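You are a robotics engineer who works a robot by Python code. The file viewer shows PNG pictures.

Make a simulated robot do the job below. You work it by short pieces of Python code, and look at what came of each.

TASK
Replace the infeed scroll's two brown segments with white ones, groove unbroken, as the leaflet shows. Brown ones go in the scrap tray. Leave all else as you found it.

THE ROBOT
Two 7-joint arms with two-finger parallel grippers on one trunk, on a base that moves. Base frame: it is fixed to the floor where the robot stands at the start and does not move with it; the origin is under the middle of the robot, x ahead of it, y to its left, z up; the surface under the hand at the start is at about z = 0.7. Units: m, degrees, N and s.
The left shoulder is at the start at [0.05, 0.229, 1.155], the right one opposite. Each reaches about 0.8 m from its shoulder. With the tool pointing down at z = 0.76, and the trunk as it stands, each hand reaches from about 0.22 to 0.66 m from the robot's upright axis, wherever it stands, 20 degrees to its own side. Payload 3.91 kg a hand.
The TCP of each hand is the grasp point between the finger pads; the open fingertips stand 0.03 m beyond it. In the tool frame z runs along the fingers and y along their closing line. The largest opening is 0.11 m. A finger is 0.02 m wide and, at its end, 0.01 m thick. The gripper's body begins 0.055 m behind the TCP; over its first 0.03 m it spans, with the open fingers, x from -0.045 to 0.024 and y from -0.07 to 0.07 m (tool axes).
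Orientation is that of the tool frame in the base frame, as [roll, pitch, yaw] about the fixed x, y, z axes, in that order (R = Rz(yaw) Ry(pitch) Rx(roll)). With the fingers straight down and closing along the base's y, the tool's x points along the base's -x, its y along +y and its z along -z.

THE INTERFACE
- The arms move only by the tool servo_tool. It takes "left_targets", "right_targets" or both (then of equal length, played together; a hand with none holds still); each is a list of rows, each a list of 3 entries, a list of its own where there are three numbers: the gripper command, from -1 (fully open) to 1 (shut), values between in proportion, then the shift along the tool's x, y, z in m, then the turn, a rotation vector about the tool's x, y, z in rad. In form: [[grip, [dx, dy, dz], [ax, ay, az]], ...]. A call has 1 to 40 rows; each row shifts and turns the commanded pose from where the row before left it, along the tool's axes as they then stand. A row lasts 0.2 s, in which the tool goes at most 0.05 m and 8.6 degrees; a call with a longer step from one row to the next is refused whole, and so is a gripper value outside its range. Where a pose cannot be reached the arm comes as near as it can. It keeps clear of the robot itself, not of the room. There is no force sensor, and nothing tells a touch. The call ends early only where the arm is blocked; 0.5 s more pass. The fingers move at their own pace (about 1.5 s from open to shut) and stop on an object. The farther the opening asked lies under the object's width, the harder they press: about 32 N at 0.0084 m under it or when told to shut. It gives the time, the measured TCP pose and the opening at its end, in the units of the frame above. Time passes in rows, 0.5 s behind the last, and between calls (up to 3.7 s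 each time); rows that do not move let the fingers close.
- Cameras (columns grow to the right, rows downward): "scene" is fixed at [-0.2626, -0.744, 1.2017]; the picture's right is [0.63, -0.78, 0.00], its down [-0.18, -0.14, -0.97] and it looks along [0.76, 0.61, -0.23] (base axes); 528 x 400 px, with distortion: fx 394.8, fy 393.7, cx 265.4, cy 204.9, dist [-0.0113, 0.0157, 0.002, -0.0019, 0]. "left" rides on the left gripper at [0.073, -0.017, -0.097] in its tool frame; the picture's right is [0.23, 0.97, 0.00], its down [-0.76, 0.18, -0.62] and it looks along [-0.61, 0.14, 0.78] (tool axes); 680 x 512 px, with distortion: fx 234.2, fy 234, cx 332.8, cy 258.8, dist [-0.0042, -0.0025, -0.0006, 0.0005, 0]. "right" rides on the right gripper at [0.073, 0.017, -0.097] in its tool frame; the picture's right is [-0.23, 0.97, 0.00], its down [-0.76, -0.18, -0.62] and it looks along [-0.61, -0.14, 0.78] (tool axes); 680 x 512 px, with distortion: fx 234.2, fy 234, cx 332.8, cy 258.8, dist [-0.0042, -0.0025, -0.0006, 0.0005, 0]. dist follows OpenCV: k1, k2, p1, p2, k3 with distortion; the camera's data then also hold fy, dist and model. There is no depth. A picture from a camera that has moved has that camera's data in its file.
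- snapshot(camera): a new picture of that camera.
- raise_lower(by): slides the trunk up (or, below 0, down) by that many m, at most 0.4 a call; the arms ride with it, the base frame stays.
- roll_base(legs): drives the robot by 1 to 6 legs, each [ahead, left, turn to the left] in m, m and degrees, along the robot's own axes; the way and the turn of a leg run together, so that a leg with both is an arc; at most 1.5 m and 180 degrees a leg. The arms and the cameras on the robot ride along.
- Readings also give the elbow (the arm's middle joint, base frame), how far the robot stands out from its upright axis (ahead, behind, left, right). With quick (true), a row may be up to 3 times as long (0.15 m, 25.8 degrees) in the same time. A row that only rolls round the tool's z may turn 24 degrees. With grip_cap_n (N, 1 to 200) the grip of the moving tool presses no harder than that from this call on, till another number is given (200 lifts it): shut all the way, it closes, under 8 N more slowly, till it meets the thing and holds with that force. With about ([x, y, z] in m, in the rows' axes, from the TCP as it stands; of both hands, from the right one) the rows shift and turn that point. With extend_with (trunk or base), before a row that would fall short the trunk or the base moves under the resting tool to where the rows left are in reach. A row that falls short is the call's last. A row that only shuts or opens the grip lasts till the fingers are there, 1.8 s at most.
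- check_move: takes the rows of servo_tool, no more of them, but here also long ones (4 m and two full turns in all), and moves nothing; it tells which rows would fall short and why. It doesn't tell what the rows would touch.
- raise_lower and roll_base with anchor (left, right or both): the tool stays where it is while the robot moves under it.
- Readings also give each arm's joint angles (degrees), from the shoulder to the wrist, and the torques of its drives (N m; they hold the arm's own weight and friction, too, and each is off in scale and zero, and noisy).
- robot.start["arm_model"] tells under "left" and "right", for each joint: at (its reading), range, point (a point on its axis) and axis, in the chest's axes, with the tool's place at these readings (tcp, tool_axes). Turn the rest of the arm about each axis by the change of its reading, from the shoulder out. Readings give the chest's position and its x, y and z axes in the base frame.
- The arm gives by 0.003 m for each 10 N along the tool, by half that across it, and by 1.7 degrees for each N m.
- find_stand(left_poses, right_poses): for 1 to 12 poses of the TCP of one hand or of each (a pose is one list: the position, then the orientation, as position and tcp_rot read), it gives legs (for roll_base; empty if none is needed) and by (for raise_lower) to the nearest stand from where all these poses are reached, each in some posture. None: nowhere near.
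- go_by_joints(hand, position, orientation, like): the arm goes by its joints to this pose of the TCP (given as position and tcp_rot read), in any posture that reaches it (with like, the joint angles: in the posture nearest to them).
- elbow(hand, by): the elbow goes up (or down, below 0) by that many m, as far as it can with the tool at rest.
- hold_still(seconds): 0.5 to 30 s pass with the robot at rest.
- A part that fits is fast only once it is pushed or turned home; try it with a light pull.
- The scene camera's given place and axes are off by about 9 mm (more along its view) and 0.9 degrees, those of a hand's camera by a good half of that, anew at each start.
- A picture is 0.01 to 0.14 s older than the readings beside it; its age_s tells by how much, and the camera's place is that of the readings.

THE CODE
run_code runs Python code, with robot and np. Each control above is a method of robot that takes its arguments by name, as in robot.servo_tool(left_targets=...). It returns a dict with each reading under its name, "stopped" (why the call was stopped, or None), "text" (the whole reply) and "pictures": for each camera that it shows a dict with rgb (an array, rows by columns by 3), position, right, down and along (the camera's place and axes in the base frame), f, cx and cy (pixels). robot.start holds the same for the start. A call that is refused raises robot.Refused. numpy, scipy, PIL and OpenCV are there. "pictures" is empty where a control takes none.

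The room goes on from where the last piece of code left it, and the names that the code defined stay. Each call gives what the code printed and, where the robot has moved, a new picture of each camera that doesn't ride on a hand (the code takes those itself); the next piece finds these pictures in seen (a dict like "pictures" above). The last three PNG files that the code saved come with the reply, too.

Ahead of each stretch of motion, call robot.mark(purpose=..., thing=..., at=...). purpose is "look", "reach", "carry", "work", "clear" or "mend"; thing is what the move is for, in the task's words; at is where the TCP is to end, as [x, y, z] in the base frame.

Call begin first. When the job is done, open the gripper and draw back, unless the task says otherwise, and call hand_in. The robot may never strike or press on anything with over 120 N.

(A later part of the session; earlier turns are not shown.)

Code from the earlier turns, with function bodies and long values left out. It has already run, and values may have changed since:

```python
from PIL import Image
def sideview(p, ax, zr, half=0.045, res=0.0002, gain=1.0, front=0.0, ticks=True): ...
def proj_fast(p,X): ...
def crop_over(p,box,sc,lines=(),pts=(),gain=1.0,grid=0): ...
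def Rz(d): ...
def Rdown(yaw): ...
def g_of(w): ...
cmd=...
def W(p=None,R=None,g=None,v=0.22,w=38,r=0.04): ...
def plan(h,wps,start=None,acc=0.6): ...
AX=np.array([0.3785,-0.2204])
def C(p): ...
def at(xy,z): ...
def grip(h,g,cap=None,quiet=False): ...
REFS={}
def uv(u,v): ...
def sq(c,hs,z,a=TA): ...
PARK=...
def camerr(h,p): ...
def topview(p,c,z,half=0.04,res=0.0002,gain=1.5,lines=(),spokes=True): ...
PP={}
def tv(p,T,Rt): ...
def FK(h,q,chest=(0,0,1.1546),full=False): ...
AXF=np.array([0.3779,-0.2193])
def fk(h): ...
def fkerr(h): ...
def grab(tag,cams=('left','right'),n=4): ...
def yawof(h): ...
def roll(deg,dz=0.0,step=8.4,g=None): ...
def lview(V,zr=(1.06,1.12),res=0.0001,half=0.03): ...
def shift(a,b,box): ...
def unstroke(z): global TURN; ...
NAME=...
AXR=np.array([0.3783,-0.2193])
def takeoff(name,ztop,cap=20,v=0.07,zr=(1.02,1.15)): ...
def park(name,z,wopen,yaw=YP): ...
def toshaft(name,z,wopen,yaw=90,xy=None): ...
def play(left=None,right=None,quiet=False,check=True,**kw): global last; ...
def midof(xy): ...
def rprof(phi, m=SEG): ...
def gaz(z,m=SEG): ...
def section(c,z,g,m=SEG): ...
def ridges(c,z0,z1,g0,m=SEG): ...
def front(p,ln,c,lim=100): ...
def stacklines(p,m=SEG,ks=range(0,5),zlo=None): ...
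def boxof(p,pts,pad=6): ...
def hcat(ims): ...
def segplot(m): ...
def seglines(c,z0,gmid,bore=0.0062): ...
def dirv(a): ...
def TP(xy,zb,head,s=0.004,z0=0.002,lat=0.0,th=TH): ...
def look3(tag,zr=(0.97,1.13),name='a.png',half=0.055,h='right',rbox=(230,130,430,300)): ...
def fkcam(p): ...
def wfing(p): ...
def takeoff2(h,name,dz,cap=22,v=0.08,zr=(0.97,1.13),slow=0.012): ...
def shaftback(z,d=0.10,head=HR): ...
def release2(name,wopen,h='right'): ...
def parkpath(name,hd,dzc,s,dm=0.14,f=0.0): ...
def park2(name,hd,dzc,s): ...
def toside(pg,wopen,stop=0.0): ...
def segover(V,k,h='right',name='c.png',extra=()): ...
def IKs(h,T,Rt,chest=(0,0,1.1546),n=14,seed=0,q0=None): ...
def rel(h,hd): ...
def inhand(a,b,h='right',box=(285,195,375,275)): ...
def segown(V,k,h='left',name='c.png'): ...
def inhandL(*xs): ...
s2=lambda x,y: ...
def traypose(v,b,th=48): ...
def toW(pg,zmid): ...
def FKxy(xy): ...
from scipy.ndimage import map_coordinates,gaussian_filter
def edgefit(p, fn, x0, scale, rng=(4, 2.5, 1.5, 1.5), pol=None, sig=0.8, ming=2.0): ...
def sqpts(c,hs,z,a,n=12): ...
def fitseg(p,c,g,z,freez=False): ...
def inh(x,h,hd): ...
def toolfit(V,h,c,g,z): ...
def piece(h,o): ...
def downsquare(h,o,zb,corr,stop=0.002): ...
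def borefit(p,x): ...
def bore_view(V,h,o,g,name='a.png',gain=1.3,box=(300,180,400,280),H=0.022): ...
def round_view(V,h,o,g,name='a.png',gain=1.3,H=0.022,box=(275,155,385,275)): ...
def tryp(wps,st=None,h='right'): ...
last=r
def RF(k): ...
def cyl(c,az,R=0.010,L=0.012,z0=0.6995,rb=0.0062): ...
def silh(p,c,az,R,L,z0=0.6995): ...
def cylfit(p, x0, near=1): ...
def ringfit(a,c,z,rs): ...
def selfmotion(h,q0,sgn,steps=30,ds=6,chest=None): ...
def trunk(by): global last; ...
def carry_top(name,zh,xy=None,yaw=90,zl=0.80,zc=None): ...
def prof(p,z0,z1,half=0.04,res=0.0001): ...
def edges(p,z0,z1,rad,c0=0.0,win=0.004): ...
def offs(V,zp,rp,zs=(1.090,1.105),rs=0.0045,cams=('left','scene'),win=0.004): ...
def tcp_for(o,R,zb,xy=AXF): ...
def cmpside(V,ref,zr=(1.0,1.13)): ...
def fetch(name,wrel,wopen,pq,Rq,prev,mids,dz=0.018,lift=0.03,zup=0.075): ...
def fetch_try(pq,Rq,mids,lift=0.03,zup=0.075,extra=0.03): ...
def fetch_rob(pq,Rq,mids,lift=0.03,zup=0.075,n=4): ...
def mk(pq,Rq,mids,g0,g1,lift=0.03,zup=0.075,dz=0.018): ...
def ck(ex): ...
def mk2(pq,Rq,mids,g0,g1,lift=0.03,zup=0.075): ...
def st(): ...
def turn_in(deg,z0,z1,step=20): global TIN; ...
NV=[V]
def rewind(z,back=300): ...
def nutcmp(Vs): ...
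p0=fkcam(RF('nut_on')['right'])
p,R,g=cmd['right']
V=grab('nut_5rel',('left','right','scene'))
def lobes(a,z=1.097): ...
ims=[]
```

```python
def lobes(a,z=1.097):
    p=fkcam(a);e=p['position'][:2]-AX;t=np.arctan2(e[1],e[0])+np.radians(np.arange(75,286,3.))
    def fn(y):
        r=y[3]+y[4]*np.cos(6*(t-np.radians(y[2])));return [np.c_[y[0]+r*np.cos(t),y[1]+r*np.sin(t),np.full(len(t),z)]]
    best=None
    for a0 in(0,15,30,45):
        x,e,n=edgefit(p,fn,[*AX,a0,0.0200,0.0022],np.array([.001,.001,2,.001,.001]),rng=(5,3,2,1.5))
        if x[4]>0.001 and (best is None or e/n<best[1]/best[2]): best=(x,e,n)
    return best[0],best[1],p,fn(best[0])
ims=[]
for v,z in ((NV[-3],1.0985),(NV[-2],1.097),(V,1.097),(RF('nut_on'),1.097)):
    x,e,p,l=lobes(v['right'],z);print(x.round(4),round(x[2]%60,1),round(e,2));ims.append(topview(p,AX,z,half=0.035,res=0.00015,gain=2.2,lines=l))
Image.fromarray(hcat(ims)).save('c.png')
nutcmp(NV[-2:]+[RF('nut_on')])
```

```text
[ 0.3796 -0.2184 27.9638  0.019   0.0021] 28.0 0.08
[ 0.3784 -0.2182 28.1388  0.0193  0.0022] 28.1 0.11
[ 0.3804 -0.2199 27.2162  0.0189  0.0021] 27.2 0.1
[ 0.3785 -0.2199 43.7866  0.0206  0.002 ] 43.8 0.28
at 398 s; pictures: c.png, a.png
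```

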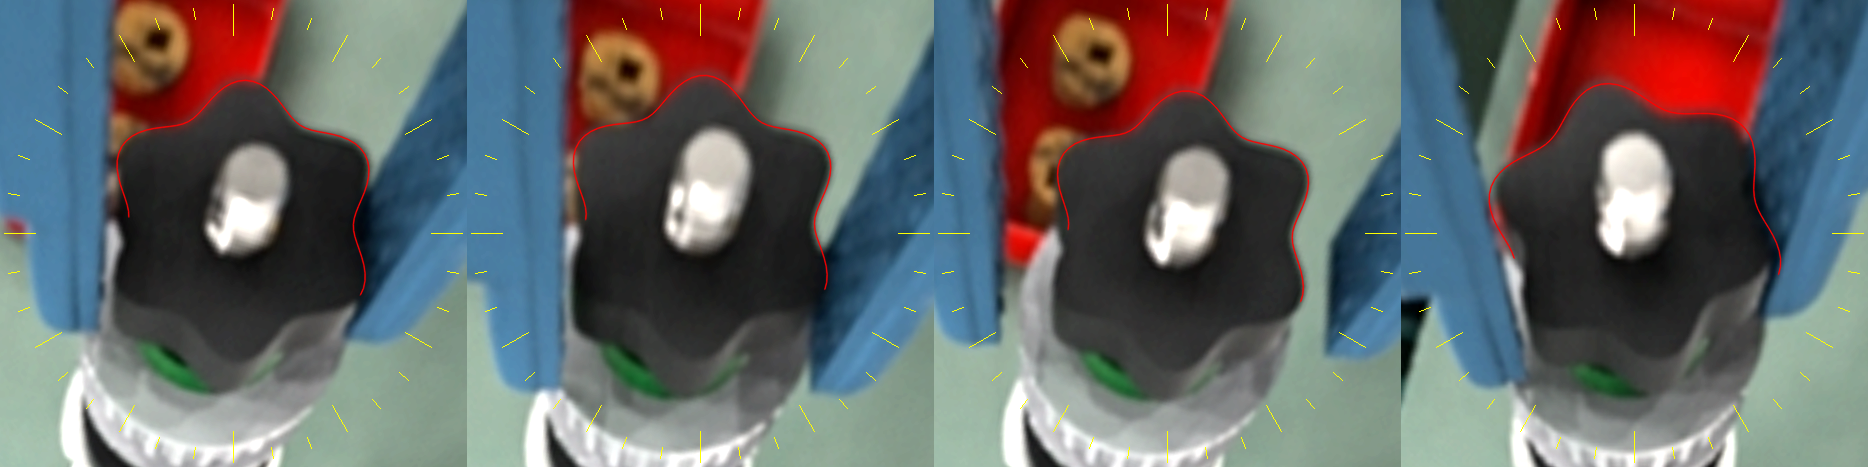

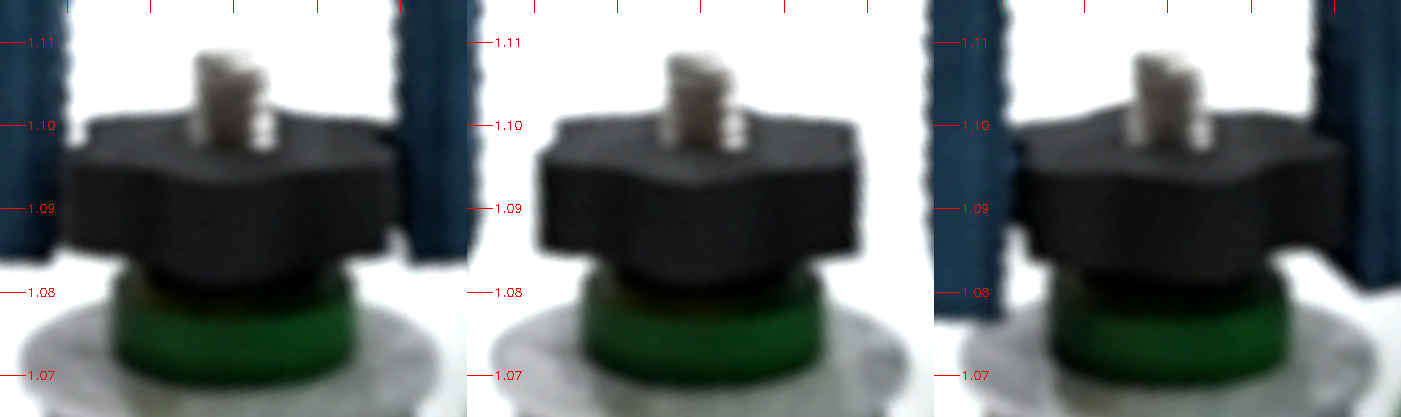

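```python
p,R,g=cmd['right'];q=p+[-0.0005,0.0003,0.0]
play(right=[(q,R,g_of(0.047)),(q,R,1.0)],quiet=True)
if last['right_grip_width']>0.041: grip('right',1.0,quiet=True)
st();x,e,_,_=lobes(grab('nt0',('right',))['right']);print('lobes',round(x[2]%60,1))
for i in range(3):
    p,R,g=cmd['right']
    play(right=[(p,Rz(-2)@R,1.0),(p,Rz(-4)@R,1.0)],quiet=True);st()
    V=grab('nt%d'%(i+1),('right','left'));x,e,_,_=lobes(V['right']);print('lobes',round(x[2]%60,1))
    if last['right_joint torques'][6]>0.95: break
Image.fromarray(hcat([sideview(C(v['left']),AX,(1.07,1.112),gain=4.0,half=0.026,res=0.00008) for v in (V,RF('nut_on'))])).save('a.png')
```

```text
yaw -92.0 FKz 1.1140 dz -1.0 xy [ 1.6 -0.2] rot [ 0.11  0.01 -0.15] w 0.0398 q7 140.5 [9.02, 3.78, 5.02, -3.37, 0.15, 0.44, 0.02]
lobes 27.4
yaw -96.0 FKz 1.1133 dz -1.7 xy [ 1.  -0.4] rot [0.09 0.07 0.78] w 0.04 q7 143.2 [8.58, 4.02, 3.99, -2.5, 0.42, 0.3, 0.48]
lobes 27.7
yaw -100.0 FKz 1.1131 dz -1.9 xy [ 1.  -0.6] rot [0.12 0.02 0.78] w 0.0396 q7 146.7 [9.34, 4.01, 4.7, -3.39, 0.28, 0.01, 0.38]
lobes 28.2
yaw -104.0 FKz 1.1135 dz -1.5 xy [ 1.4 -0.6] rot [0.09 0.   0.42] w 0.0389 q7 151.1 [9.44, 3.92, 4.9, -4.39, 0.05, -0.32, 0.3]
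lobes 27.6
at 401 s; pictures: scene, a.png
```

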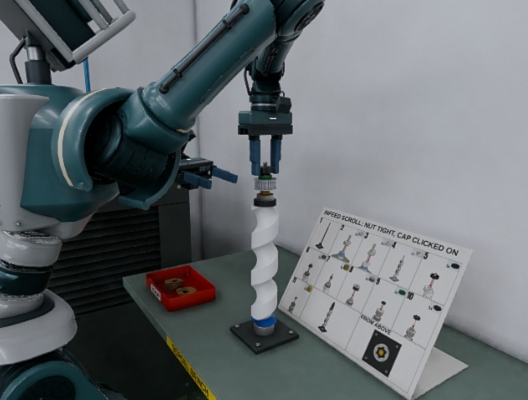

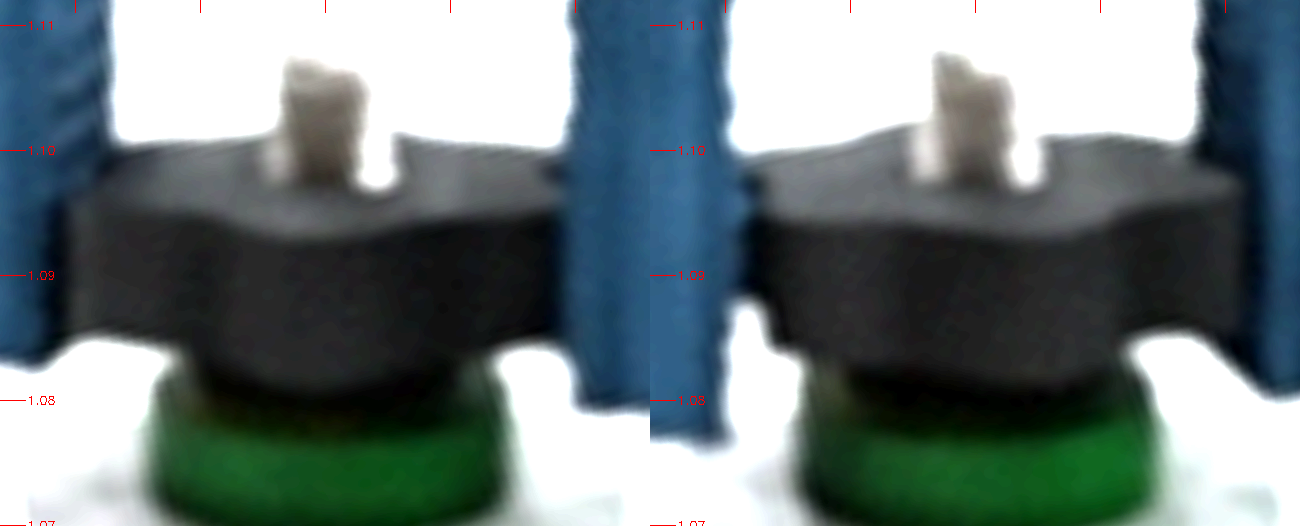

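```python
pC,RC=PP['cap'];pq=pC+[-0.0005,0.0028,0.0045]
p=cmd['right'][0]
robot.mark(purpose='clear',thing=NAME['nut'],at=list(p+[-0.003,-0.06,0.045]))
grip('right',g_of(0.054),quiet=True)
V=grab('nut_done',('right','left'));x,e,_,_=lobes(V['right']);print('lobes',round(x[2]%60,1))
g=g_of(.054)
wps=[W(p+[0,0,0.038],v=0.12,r=0.015),W(p+[-0.01,-0.06,0.042],r=0.03),W([0.33,-0.39,1.13],Rdown(-80),r=0.08),W(pq+[0,0,0.075],RC,w=42,r=0.04),W(pq+[0,0,0.014],v=0.12),W(pq,v=0.04)]
pl=plan('right',wps)
robot.mark(purpose='reach',thing=NAME['cap'],at=list(pq))
play(right=pl);fkerr('right')
V=grab('cap_pre',('right','left','scene'));p=fkcam(V['right'])
print(ringfit(V['right'],PARK['cap'],0.7155,[.0088]))
Image.fromarray(hcat([crop_over(x['right'],(260,170,400,310),5,gain=1.3,grid=20) for x in(RF('cap_rel'),V)]+[sideview(C(V['left']),AX,(1.0,1.13),gain=2.0)])).save('a.png')
```

```text
lobes 27.7
right pos [ 0.2385 -0.5403  0.7321] err mm [ 1.5 -4.1 -2.9] rot err [0.25 0.14 0.2 ] w 0.0539 
   q [-41.2, 58.0, 22.3, 97.3, -117.6, 72.0, 10.7] tq [2.31, 8.07, 6.41, 2.87, 0.0, -0.09, 0.05] elb [-0.039, -0.4951, 1.0262]
t 406.3 chest [-0.0013, -0.0, 1.1572] stopped None
right FK [ 0.2367 -0.5403  0.7333] -cmd [-0.3 -4.1 -1.7] [0.17 0.26 0.11] -axis [-141.2 -321. ]
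(array([ 0.239 , -0.5405,  0.0087]), 0.09438965330050106, array([1.7046, 0.8458]))
at 406 s; pictures: scene, a.png
```

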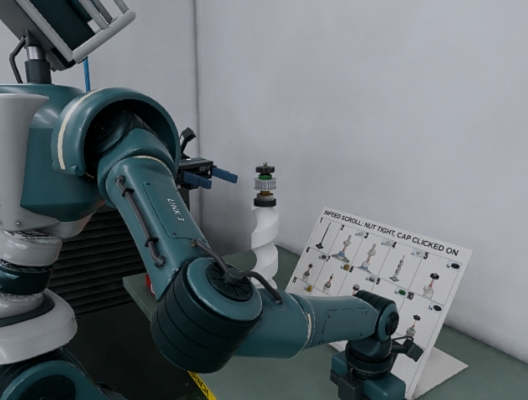

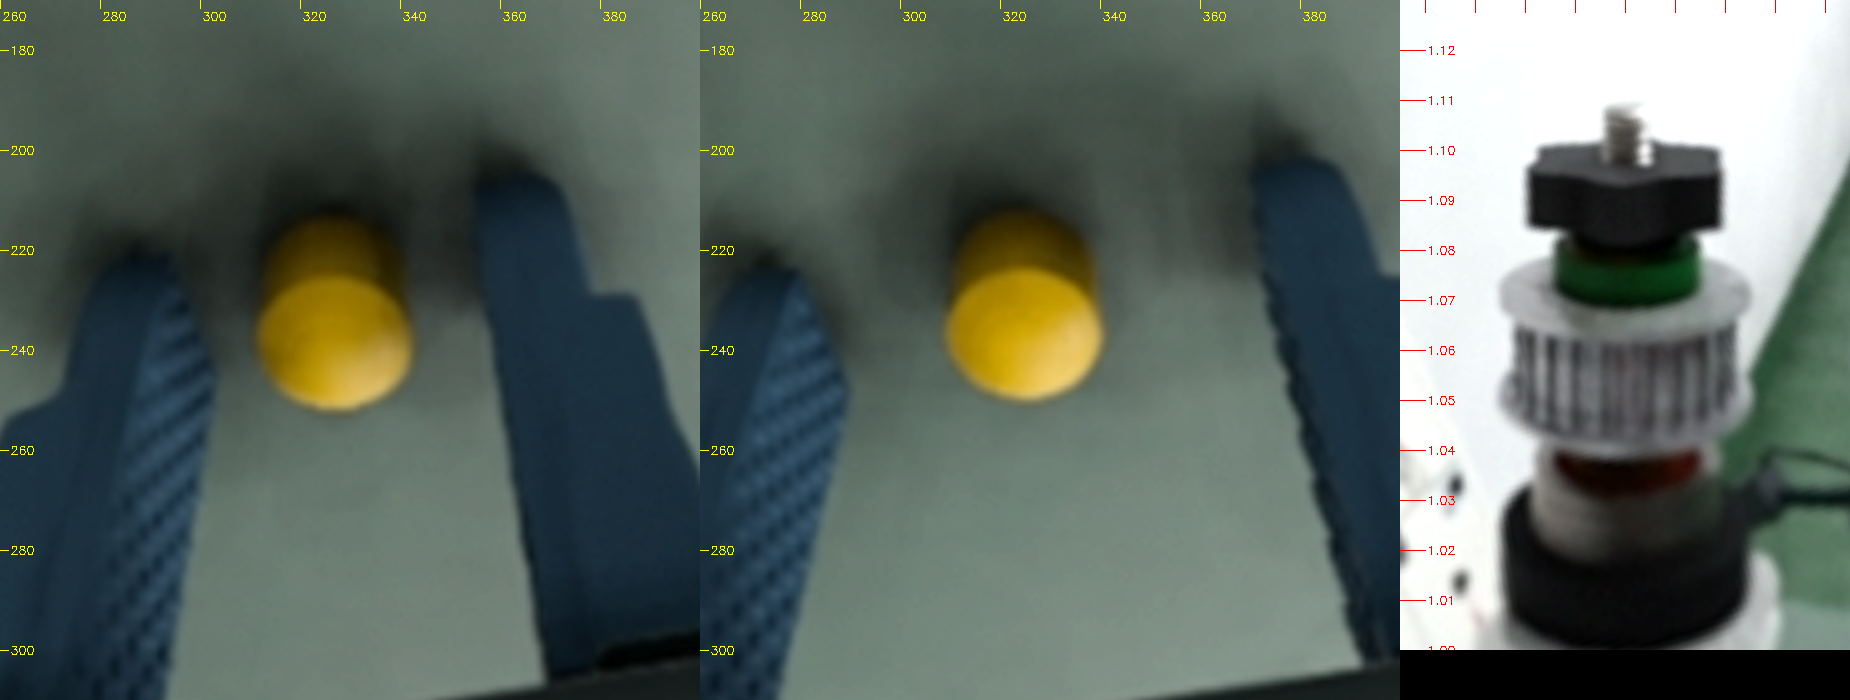

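```python
q=cmd['right'][0]+[0.0007,0.0011,0.0008]
play(right=[(q,RC,g_of(0.045)),(q,RC,1.0)],quiet=True)
if last['right_grip_width']>0.019: grip('right',1.0,quiet=True)
fkerr('right');print(last['right_grip_width'])
V=grab('cap_grip',('right',));REFS['cap_grip']=V
x,e,off=ringfit(V['right'],PARK['cap']+[0.001,-0.001],0.7155,[.0088]);print(x,e,off)
T,Rt=V['right']['fk'];oC=Rt.T@(at(x[:2]+AXF-AX,0.6995)-T)-[0.0007,0,0];print(oC)
assert 0.015<last['right_grip_width']<0.019
robot.mark(purpose='carry',thing=NAME['cap'],at=[*AXR,1.132])
YC=90
carry_top('cap',1.1505,xy=AXR+[-0.0003,0.0028]-(Rdown(YC)@oC)[:2],yaw=YC,zl=0.79);c=piece('right',oC)
V=grab('cap_hover',('left','scene','right'),n=8)
def capview(V,zr=(1.085,1.145)): Image.fromarray(hcat([sideview(C(V[k]),AX,zr,gain=g,half=0.03,res=0.0001) for k,g in(('left',1.8),('scene',1.3))]+[crop_over(V['right'],(285,185,375,275),6.6,gain=1.5,grid=10)])).save('a.png')
capview(V)
```

```text
right FK [ 0.2368 -0.5383  0.7343] -cmd [-0.8 -3.2 -1.5] [0.21 0.16 0.11] -axis [-141.1 -319. ]
0.0168
[ 0.2388 -0.54    0.0088] 0.19508184426910447 [ 1.3489 -0.6622]
[0.0009 0.0004 0.0348]
right pos [ 0.3796 -0.2224  1.1479] err mm [ 2.  -5.  -2.6] rot err [-0.1  0.   0. ] w 0.0168 
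   q [-42.8, 128.8, 67.5, 111.7, -58.3, 94.5, -34.1] tq [9.75, 3.16, 5.94, -2.67, -0.01, -0.14, 0.08] elb [0.1963, -0.4586, 1.3023]
t 411.9 chest [-0.0, -0.0, 1.156] stopped None
right FK [ 0.379  -0.2216  1.1482] -cmd [ 1.3 -4.2 -2.3] [-0.06 -0.17  0.05] -axis [ 1.1 -2.3]
piece off axis [ 1.5 -1.5] bottom 1.1134 rot err [-0.06 -0.17  0.05] cmd z-FK z 2.3
at 412 s; pictures: scene, a.png
```

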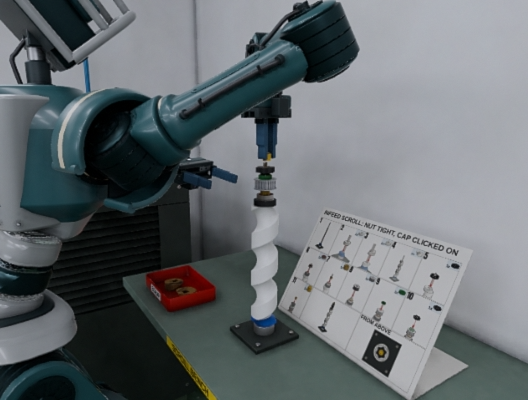

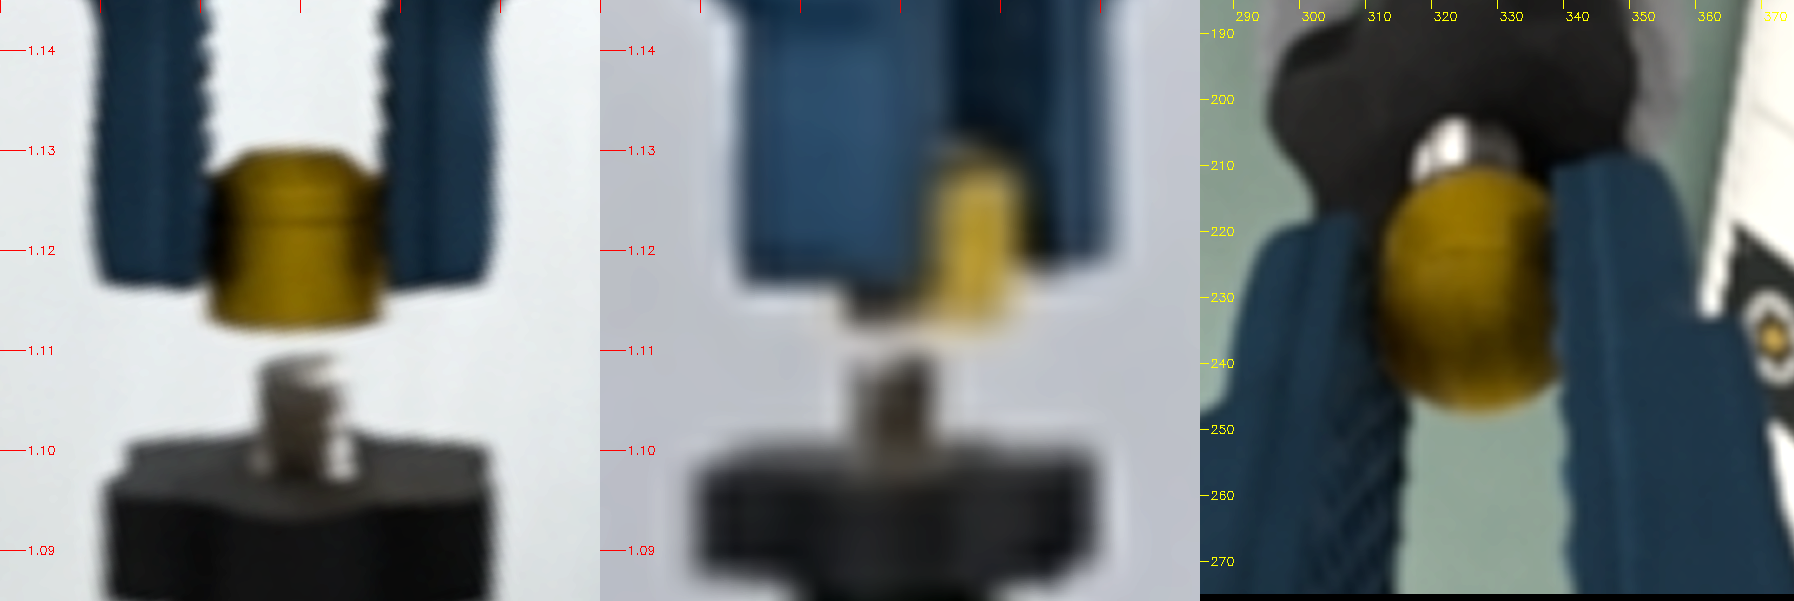

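```python
q=cmd['right'][0]+[-0.0005,0.0029,-0.001]
play(right=plan('right',[W(q,v=0.012)]),quiet=True);fkerr('right');c=piece('right',oC);print(last['right_joint torques'])
V=grab('cap_hover2',('left','scene','right'),n=8);capview(V)
ps=C(V['scene']);print(edges(ps,1.102,1.107,0.0045,win=0.003),edges(ps,1.12,1.124,0.0185,win=0.005),edges(ps,1.09,1.096,0.0205,win=0.004))
```

```text
right FK [ 0.379  -0.2181  1.1473] -cmd [ 1.9 -3.6 -2.2] [-0.09 -0.19  0.08] -axis [1.1 1.2]
piece off axis [1.6 2. ] bottom 1.1125 rot err [-0.09 -0.19  0.08] cmd z-FK z 2.2
[10.3, 3.68, 6.3, -3.11, 0.11, -0.06, 0.06]
(np.float64(-0.0009999999999988837), np.float64(0.00840000000000024), array([ 0.6378, -0.7702])) (np.float64(-0.0009499999999988823), np.float64(0.0385000000000011), array([ 0.6378, -0.7702])) (np.float64(-0.00024999999999886224), np.float64(0.040300000000001154), array([ 0.6378, -0.7702]))
at 413 s; pictures: scene, a.png
```

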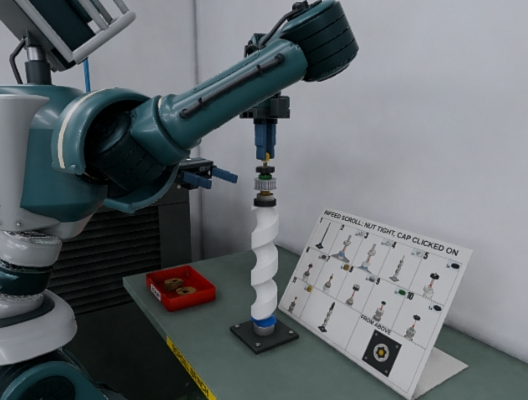

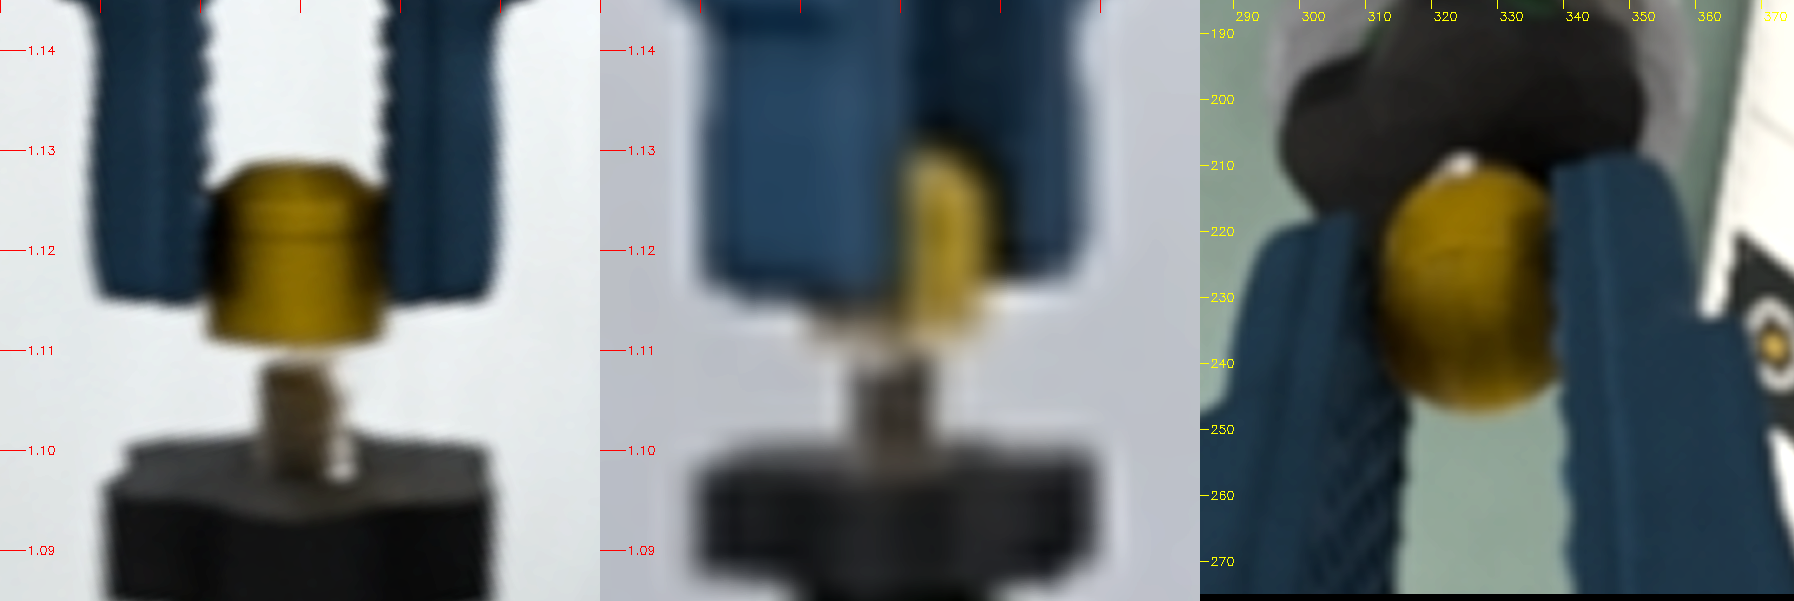

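```python
q=cmd['right'][0]+[-0.0004,-0.0004,0]
play(right=plan('right',[W(q+[0,0,-0.007],v=0.012)]),quiet=True);T=st()
if T[2]-cmd['right'][0][2]<-0.0005:
    robot.mark(purpose='work',thing=NAME['cap'],at=[*AXR,1.133])
    play(right=plan('right',[W(cmd['right'][0]+[0,0,-0.007],v=0.012)]),quiet=True);T=st()
V=grab('cap_seat',('left','scene','right'),n=8)
ref=RF('cap_on');print(ref.keys())
def capcmp(V): Image.fromarray(hcat([sideview(C(v[k]),AX,(1.08,1.13),gain=g,half=0.024,res=0.0001) for k,g in(('left',1.8),('scene',1.3)) for v in (V,ref) if k in v])).save('a.png')
capcmp(V)
```

```text
yaw 90.0 FKz 1.1434 dz 0.9 xy [-1.4  1.3] rot [-0.06 -0.3   0.1 ] w 0.0168 q7 -33.3 [7.8, 3.74, 4.18, -1.58, 0.19, -0.24, 0.05]
dict_keys(['left', 'right', 'scene'])
at 414 s; pictures: scene, a.png
```

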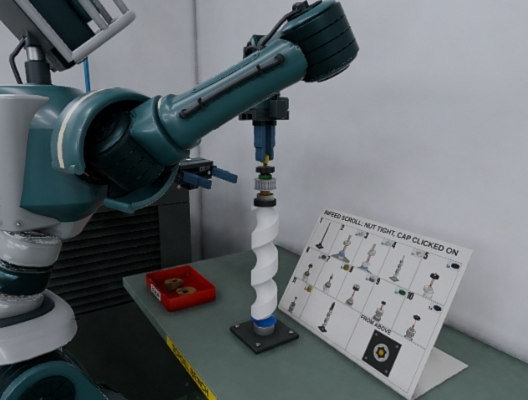

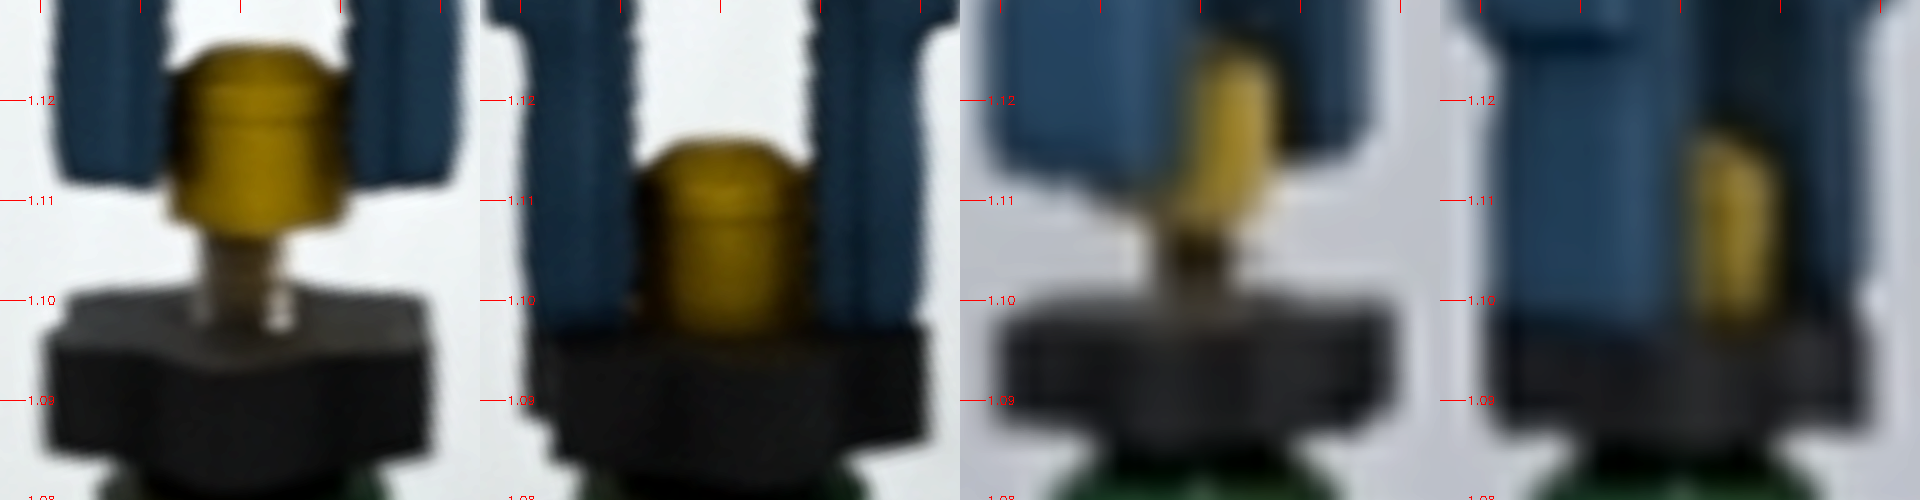

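```python
robot.mark(purpose='mend',thing=NAME['cap'],at=[*AXR,1.144])
q=cmd['right'][0]+[0.0012,-0.0002,0.0038]
play(right=plan('right',[W(q,v=0.012)]),quiet=True);T=st()
V=grab('cap_hover3',('left','scene','right'),n=8);capview(V)
ps=C(V['scene']);print(edges(ps,1.101,1.105,0.0045,win=0.003),edges(ps,1.12,1.124,0.0185,win=0.005),edges(ps,1.09,1.096,0.0205,win=0.004))
```

```text
yaw 90.0 FKz 1.1440 dz -2.3 xy [0.9 0.6] rot [ 0.24  0.02 -0.06] w 0.0168 q7 -33.7 [9.38, 3.13, 6.25, -2.93, 0.11, -0.19, 0.01]
(np.float64(-0.0009499999999988823), np.float64(0.008300000000000238), array([ 0.6378, -0.7702])) (np.float64(-0.0012999999999988923), np.float64(0.03800000000000109), array([ 0.6378, -0.7702])) (np.float64(-0.00024999999999886224), np.float64(0.040300000000001154), array([ 0.6378, -0.7702]))
at 414 s; pictures: scene, a.png
```

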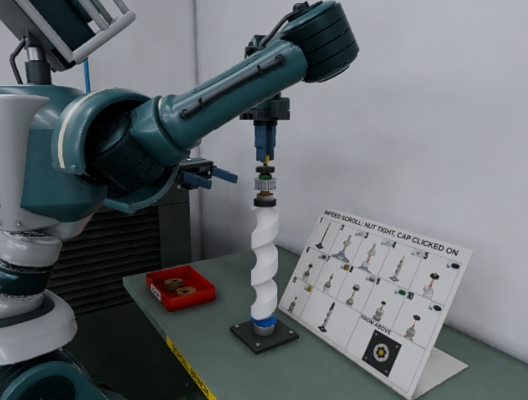

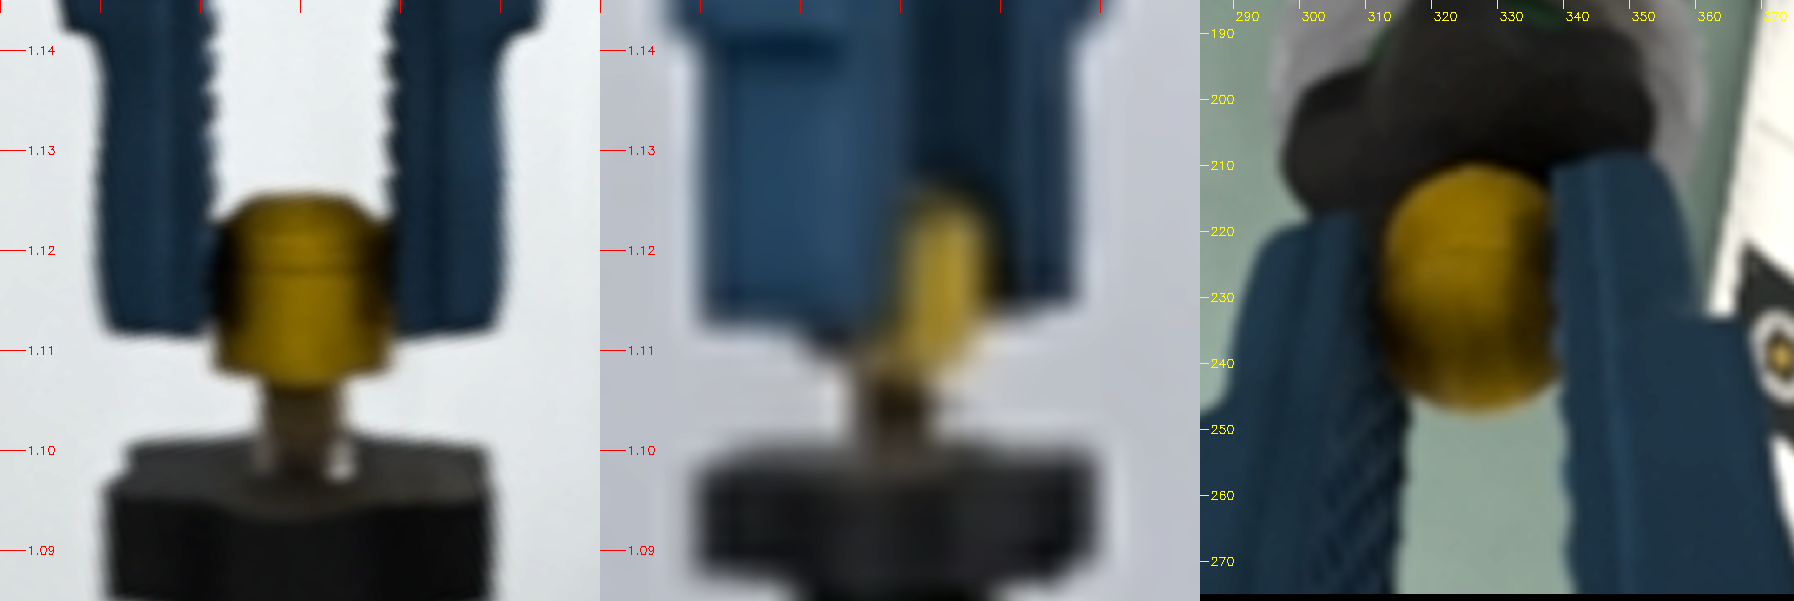

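```python
robot.mark(purpose='work',thing=NAME['cap'],at=[*AXR,1.133])
q=cmd['right'][0]+[0.0004,-0.0006,0]
play(right=plan('right',[W(q+[0,0,-0.0008],v=0.008,r=0.0003),W(q+[0,0,-0.005],v=0.008)]),quiet=True);T=st()
V=grab('cap_in',('left','scene','right'),n=8);capcmp(V)
```

```text
yaw 90.0 FKz 1.1411 dz -0.2 xy [-0.2  0.2] rot [ 0.26 -0.05  0.04] w 0.0168 q7 -33.6 [9.41, 3.06, 6.07, -2.53, 0.07, -0.16, 0.07]
at 415 s; pictures: scene, a.png
```

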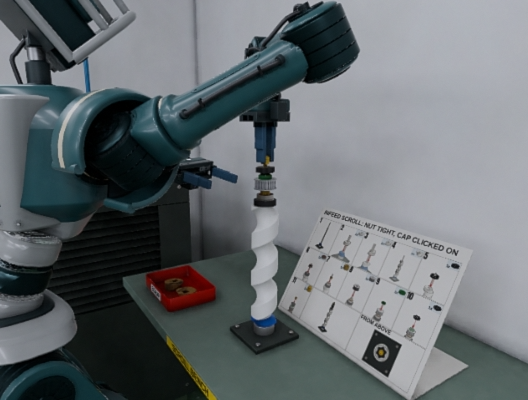

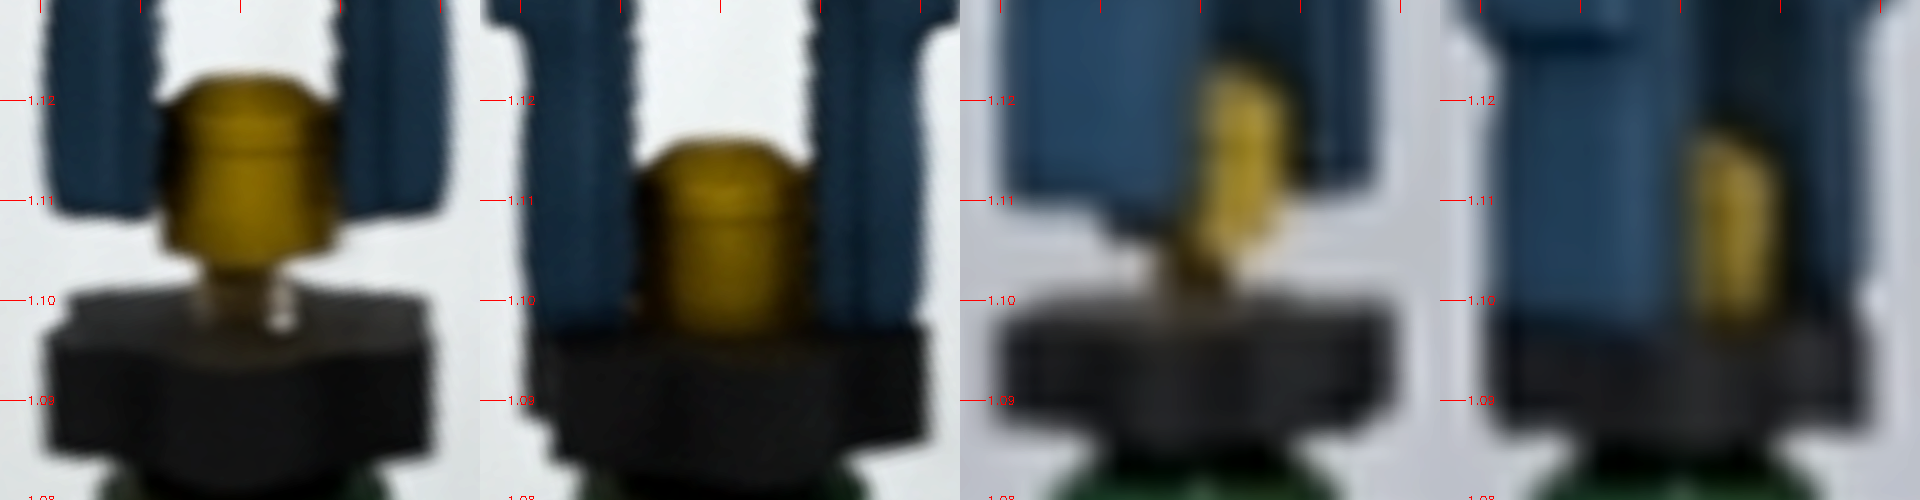

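```python
q=cmd['right'][0]+[0.0003,0.0,-0.0075]
play(right=plan('right',[W(q,v=0.01)]),quiet=True);T=st()
V=grab('cap_in2',('left','scene','right'),n=8);capcmp(V)
```

```text
yaw 90.0 FKz 1.1352 dz 1.4 xy [0.7 0.5] rot [0.09 0.03 0.1 ] w 0.0168 q7 -33.6 [7.94, 3.46, 5.03, -2.1, -0.07, -0.81, 0.04]
at 416 s; pictures: scene, a.png
```

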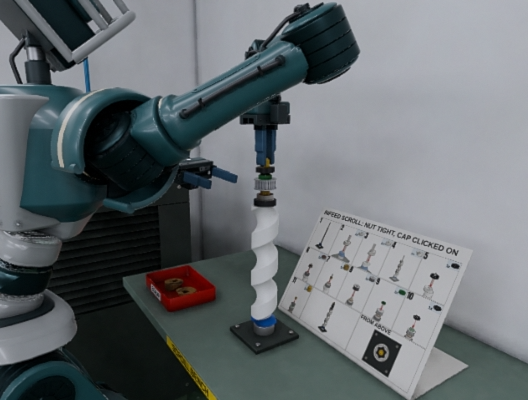

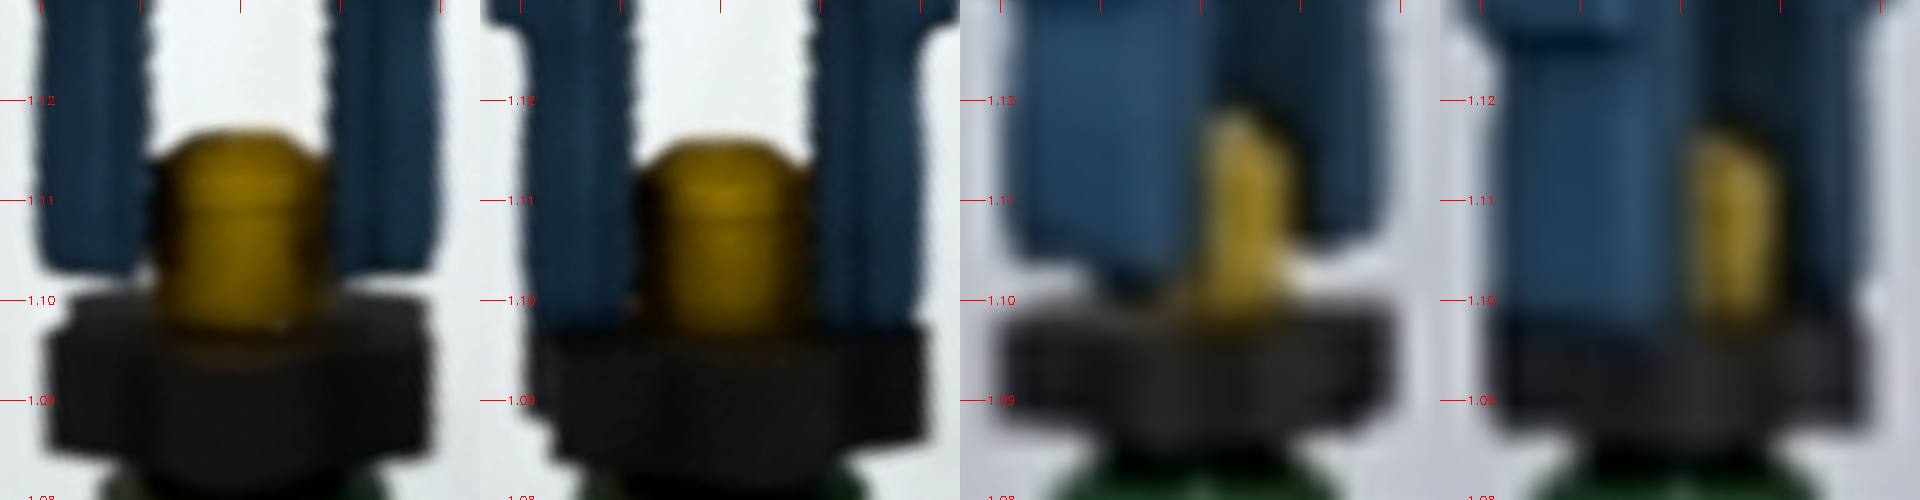

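```python
Vprev=V
q=cmd['right'][0]+[-0.0003,0.0,-0.004]
play(right=plan('right',[W(q,v=0.01)]),quiet=True);T=st()
V=grab('cap_in3',('left','scene','right'),n=8);capcmp(V)
def vprof(a,zr=(1.06,1.125),s=(-0.003,0.003)):
    p=C(a);d=AX-np.array(p['position'][:2]);d/=np.linalg.norm(d);r=np.array([d[1],-d[0]]);z=np.arange(*zr,0.00005);ss=np.linspace(*s,7);SS,ZZ=np.meshgrid(ss,z)
    u=proj_fast(p,np.stack([AX[0]+SS*r[0],AX[1]+SS*r[1],ZZ],-1).reshape(-1,3))
    return z,np.stack([map_coordinates(p['rgb'][...,k].astype(float),[u[:,1],u[:,0]],order=3) for k in range(3)],-1).reshape(SS.shape+(3,)).mean(1)
def zedge(a,z0,w=0.002,s=(-0.003,0.003)):
    z,I=vprof(a,(z0-w-0.002,z0+w+0.002),s);G=np.linalg.norm(gaussian_filter(I,(6,0),order=(1,0)),axis=1);m=np.abs(z-z0)<w;return z[m][G[m].argmax()]
def caph(V): 
    a=zedge(V['left'],1.1168,0.0025);b=zedge(V['left'],1.0692,0.002);print('cap top %.2f washer foot %.2f diff %.2f'%(a*1e3,b*1e3,(a-b)*1e3))
for v in(ref,Vprev,V): caph(v)
```

```text
yaw 90.0 FKz 1.1330 dz 3.2 xy [ 0.3 -1.3] rot [ 0.11 -0.04 -0.06] w 0.0168 q7 -33.5 [6.48, 3.65, 3.41, -0.59, 0.03, -0.74, 0.08]
cap top 1116.15 washer foot 1068.25 diff 47.90
cap top 1117.00 washer foot 1068.20 diff 48.80
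cap top 1116.10 washer foot 1068.40 diff 47.70
at 417 s; pictures: scene, a.png
```

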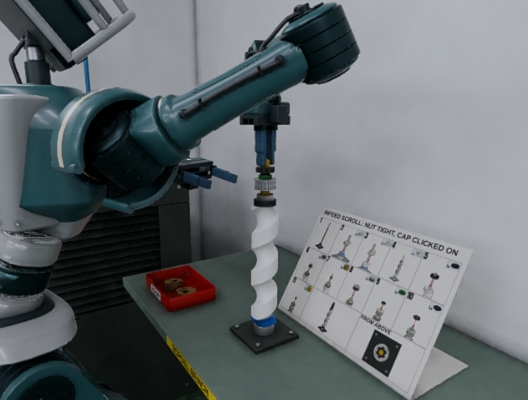

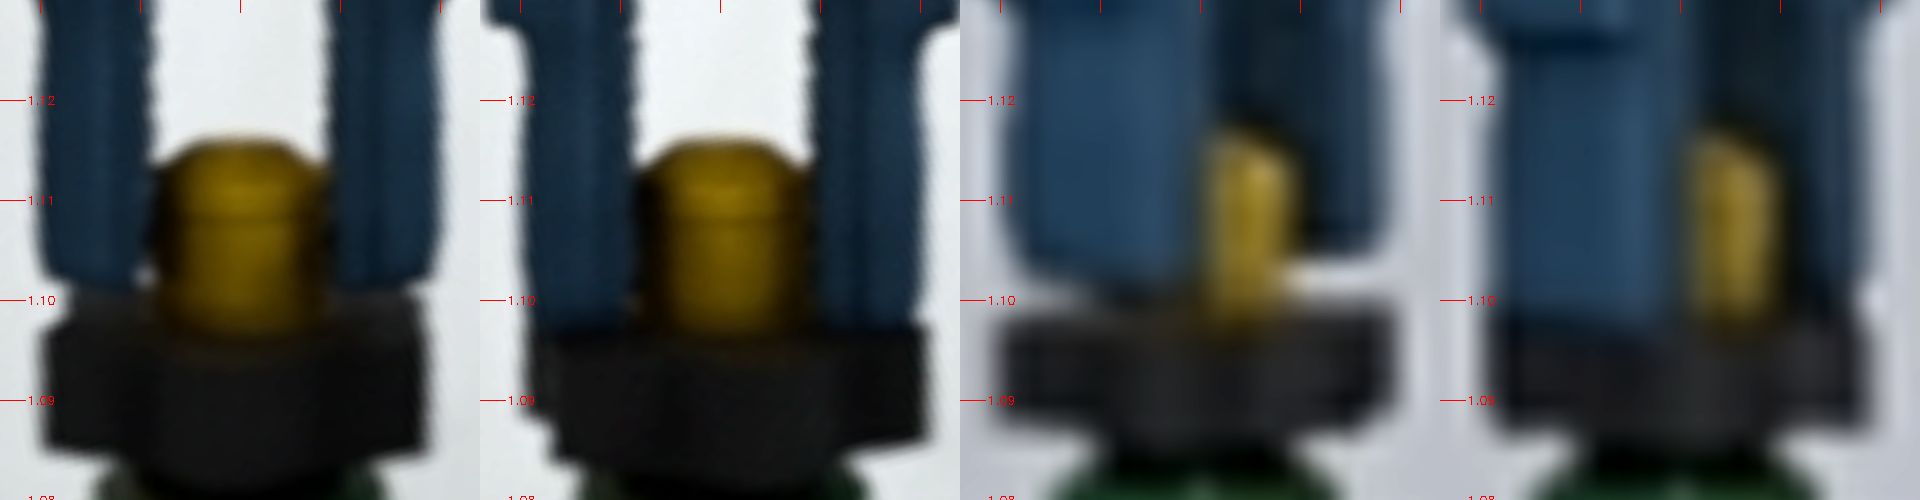

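```python
q=cmd['right'][0]+[0,0.0005,0.0050]
play(right=plan('right',[W(q,v=0.015)]),quiet=True);st()
play(right=[(q,cmd['right'][1],1.0)]*2+plan('right',[W(q+[0,0,0.004],v=0.008)]),quiet=True,grip_cap_n=3);st()
V=grab('cap_pull',('left','scene','right'),n=8);capcmp(V);caph(V)
```

```text
yaw 90.0 FKz 1.1350 dz 0.2 xy [ 1.5 -0.6] rot [-0.01  0.08  0.08] w 0.0168 q7 -33.5 [10.21, 4.5, 6.3, -2.9, 0.41, -0.67, 0.02]
yaw 90.0 FKz 1.1363 dz -2.5 xy [ 1.6 -0.3] rot [-0.07 -0.06  0.01] w 0.0178 q7 -33.4 [11.79, 3.4, 8.2, -3.6, 0.27, -0.52, 0.06]
cap top 1116.75 washer foot 1069.00 diff 47.75
at 419 s; pictures: scene, a.png
```

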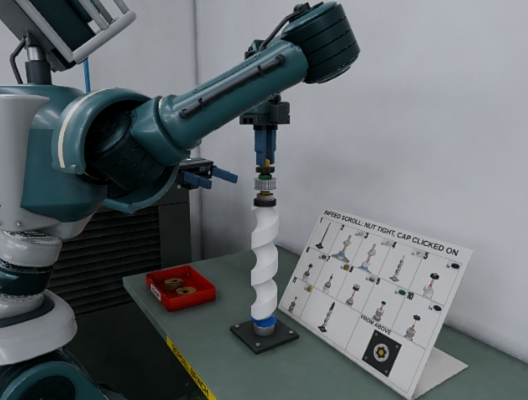

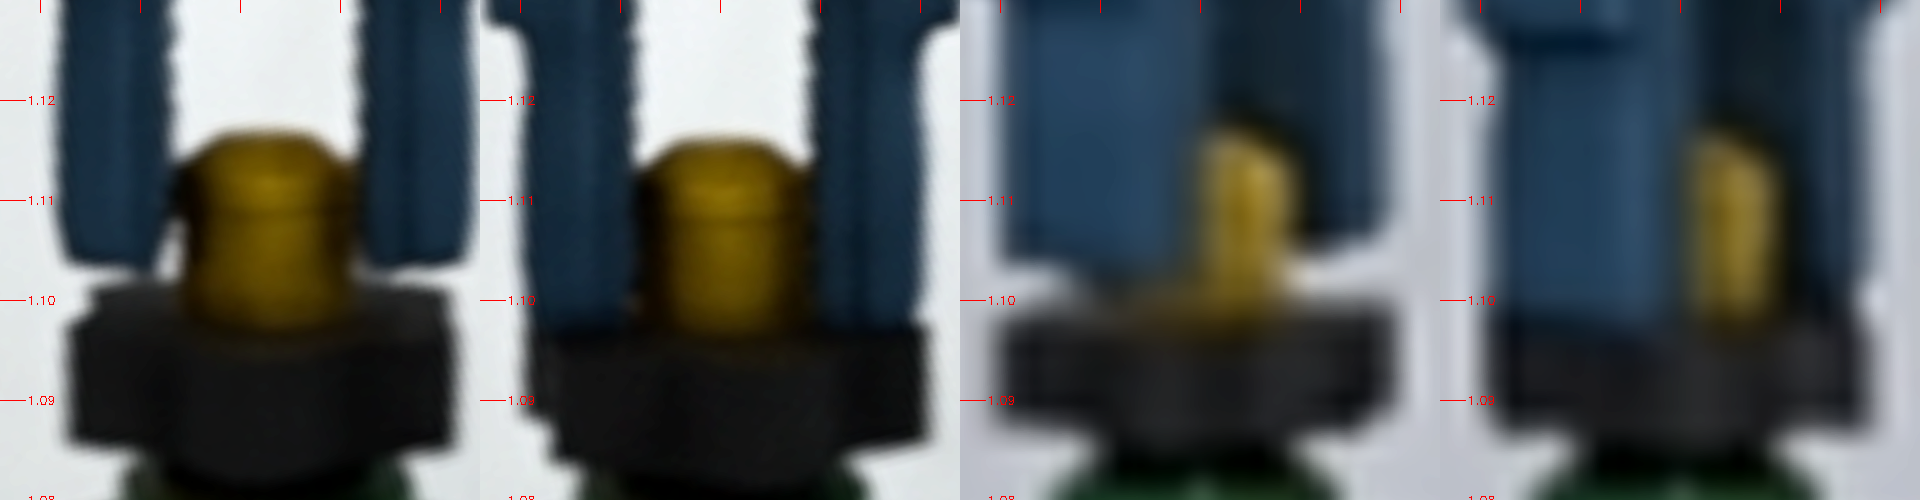

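```python
p=cmd['right'][0];pe=np.array([0.35,-0.37,1.19])
robot.mark(purpose='clear',thing=NAME['cap'],at=list(pe))
grip('right',g_of(0.045),cap=200,quiet=True)
pr_=plan('right',[W(p+[0,0,0.04],g=g_of(0.07),v=0.1,r=0.02),W(pe,g=-1.0,v=0.18)])
pl_=plan('left',[W([0.355,0.02,1.06],g=-1.0,v=0.1)])
play(left=pl_,right=pr_)
VF=grab('final',('left','right','scene'),n=6)
Image.fromarray(hcat([sideview(C(VF[k]),AX,(0.69,1.13),gain=g,half=0.05,res=0.0004) for k,g in(('left',1.3),('scene',1.25),('right',1.2))]+[sideview(C(dict(robot.start['pictures']['scene'],cam='scene',**{k:VF['scene'][k] for k in VF['scene'] if k not in robot.start['pictures']['scene'] and k!='cam'})),AX,(0.69,1.13),gain=1.25,half=0.05,res=0.0004)])).save('a.png')
Image.fromarray(hcat([crop_over(VF['left'],(0,0,680,512),1.4,gain=1.3),crop_over(VF['right'],(0,0,680,512),1.4,gain=1.1)])).save('b.png')
Image.fromarray(hcat([crop_over(robot.start['pictures']['scene'],(100,140,500,400),2.4,gain=1.3),crop_over(VF['scene'],(100,140,500,400),2.4,gain=1.3)])).save('c.png')
```

```text
left pos [0.3528 0.0194 1.0609] err mm [-2.2 -0.6  0.9] rot err [ 0.02 -0.19  0.28] w 0.1103 
   q [102.0, 55.3, -117.2, 130.0, 28.9, 12.9, -127.6] tq [12.33, -0.49, 4.74, 0.96, 0.2, 0.6, 0.07] elb [0.2368, 0.4721, 1.1847]
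right pos [ 0.3505 -0.3716  1.1868] err mm [ 0.5 -1.6 -3.2] rot err [ 0.2 -0.2  0.1] w 0.1096 
   q [-23.4, 110.7, 53.2, 105.5, -62.4, 110.0, -56.2] tq [6.93, 8.32, 6.32, -2.07, 0.01, -0.07, 0.09] elb [0.1128, -0.5145, 1.265]
t 421.9 chest [0.0002, -0.0003, 1.1556] stopped None
at 422 s; pictures: scene, a.png, b.png, c.png
```

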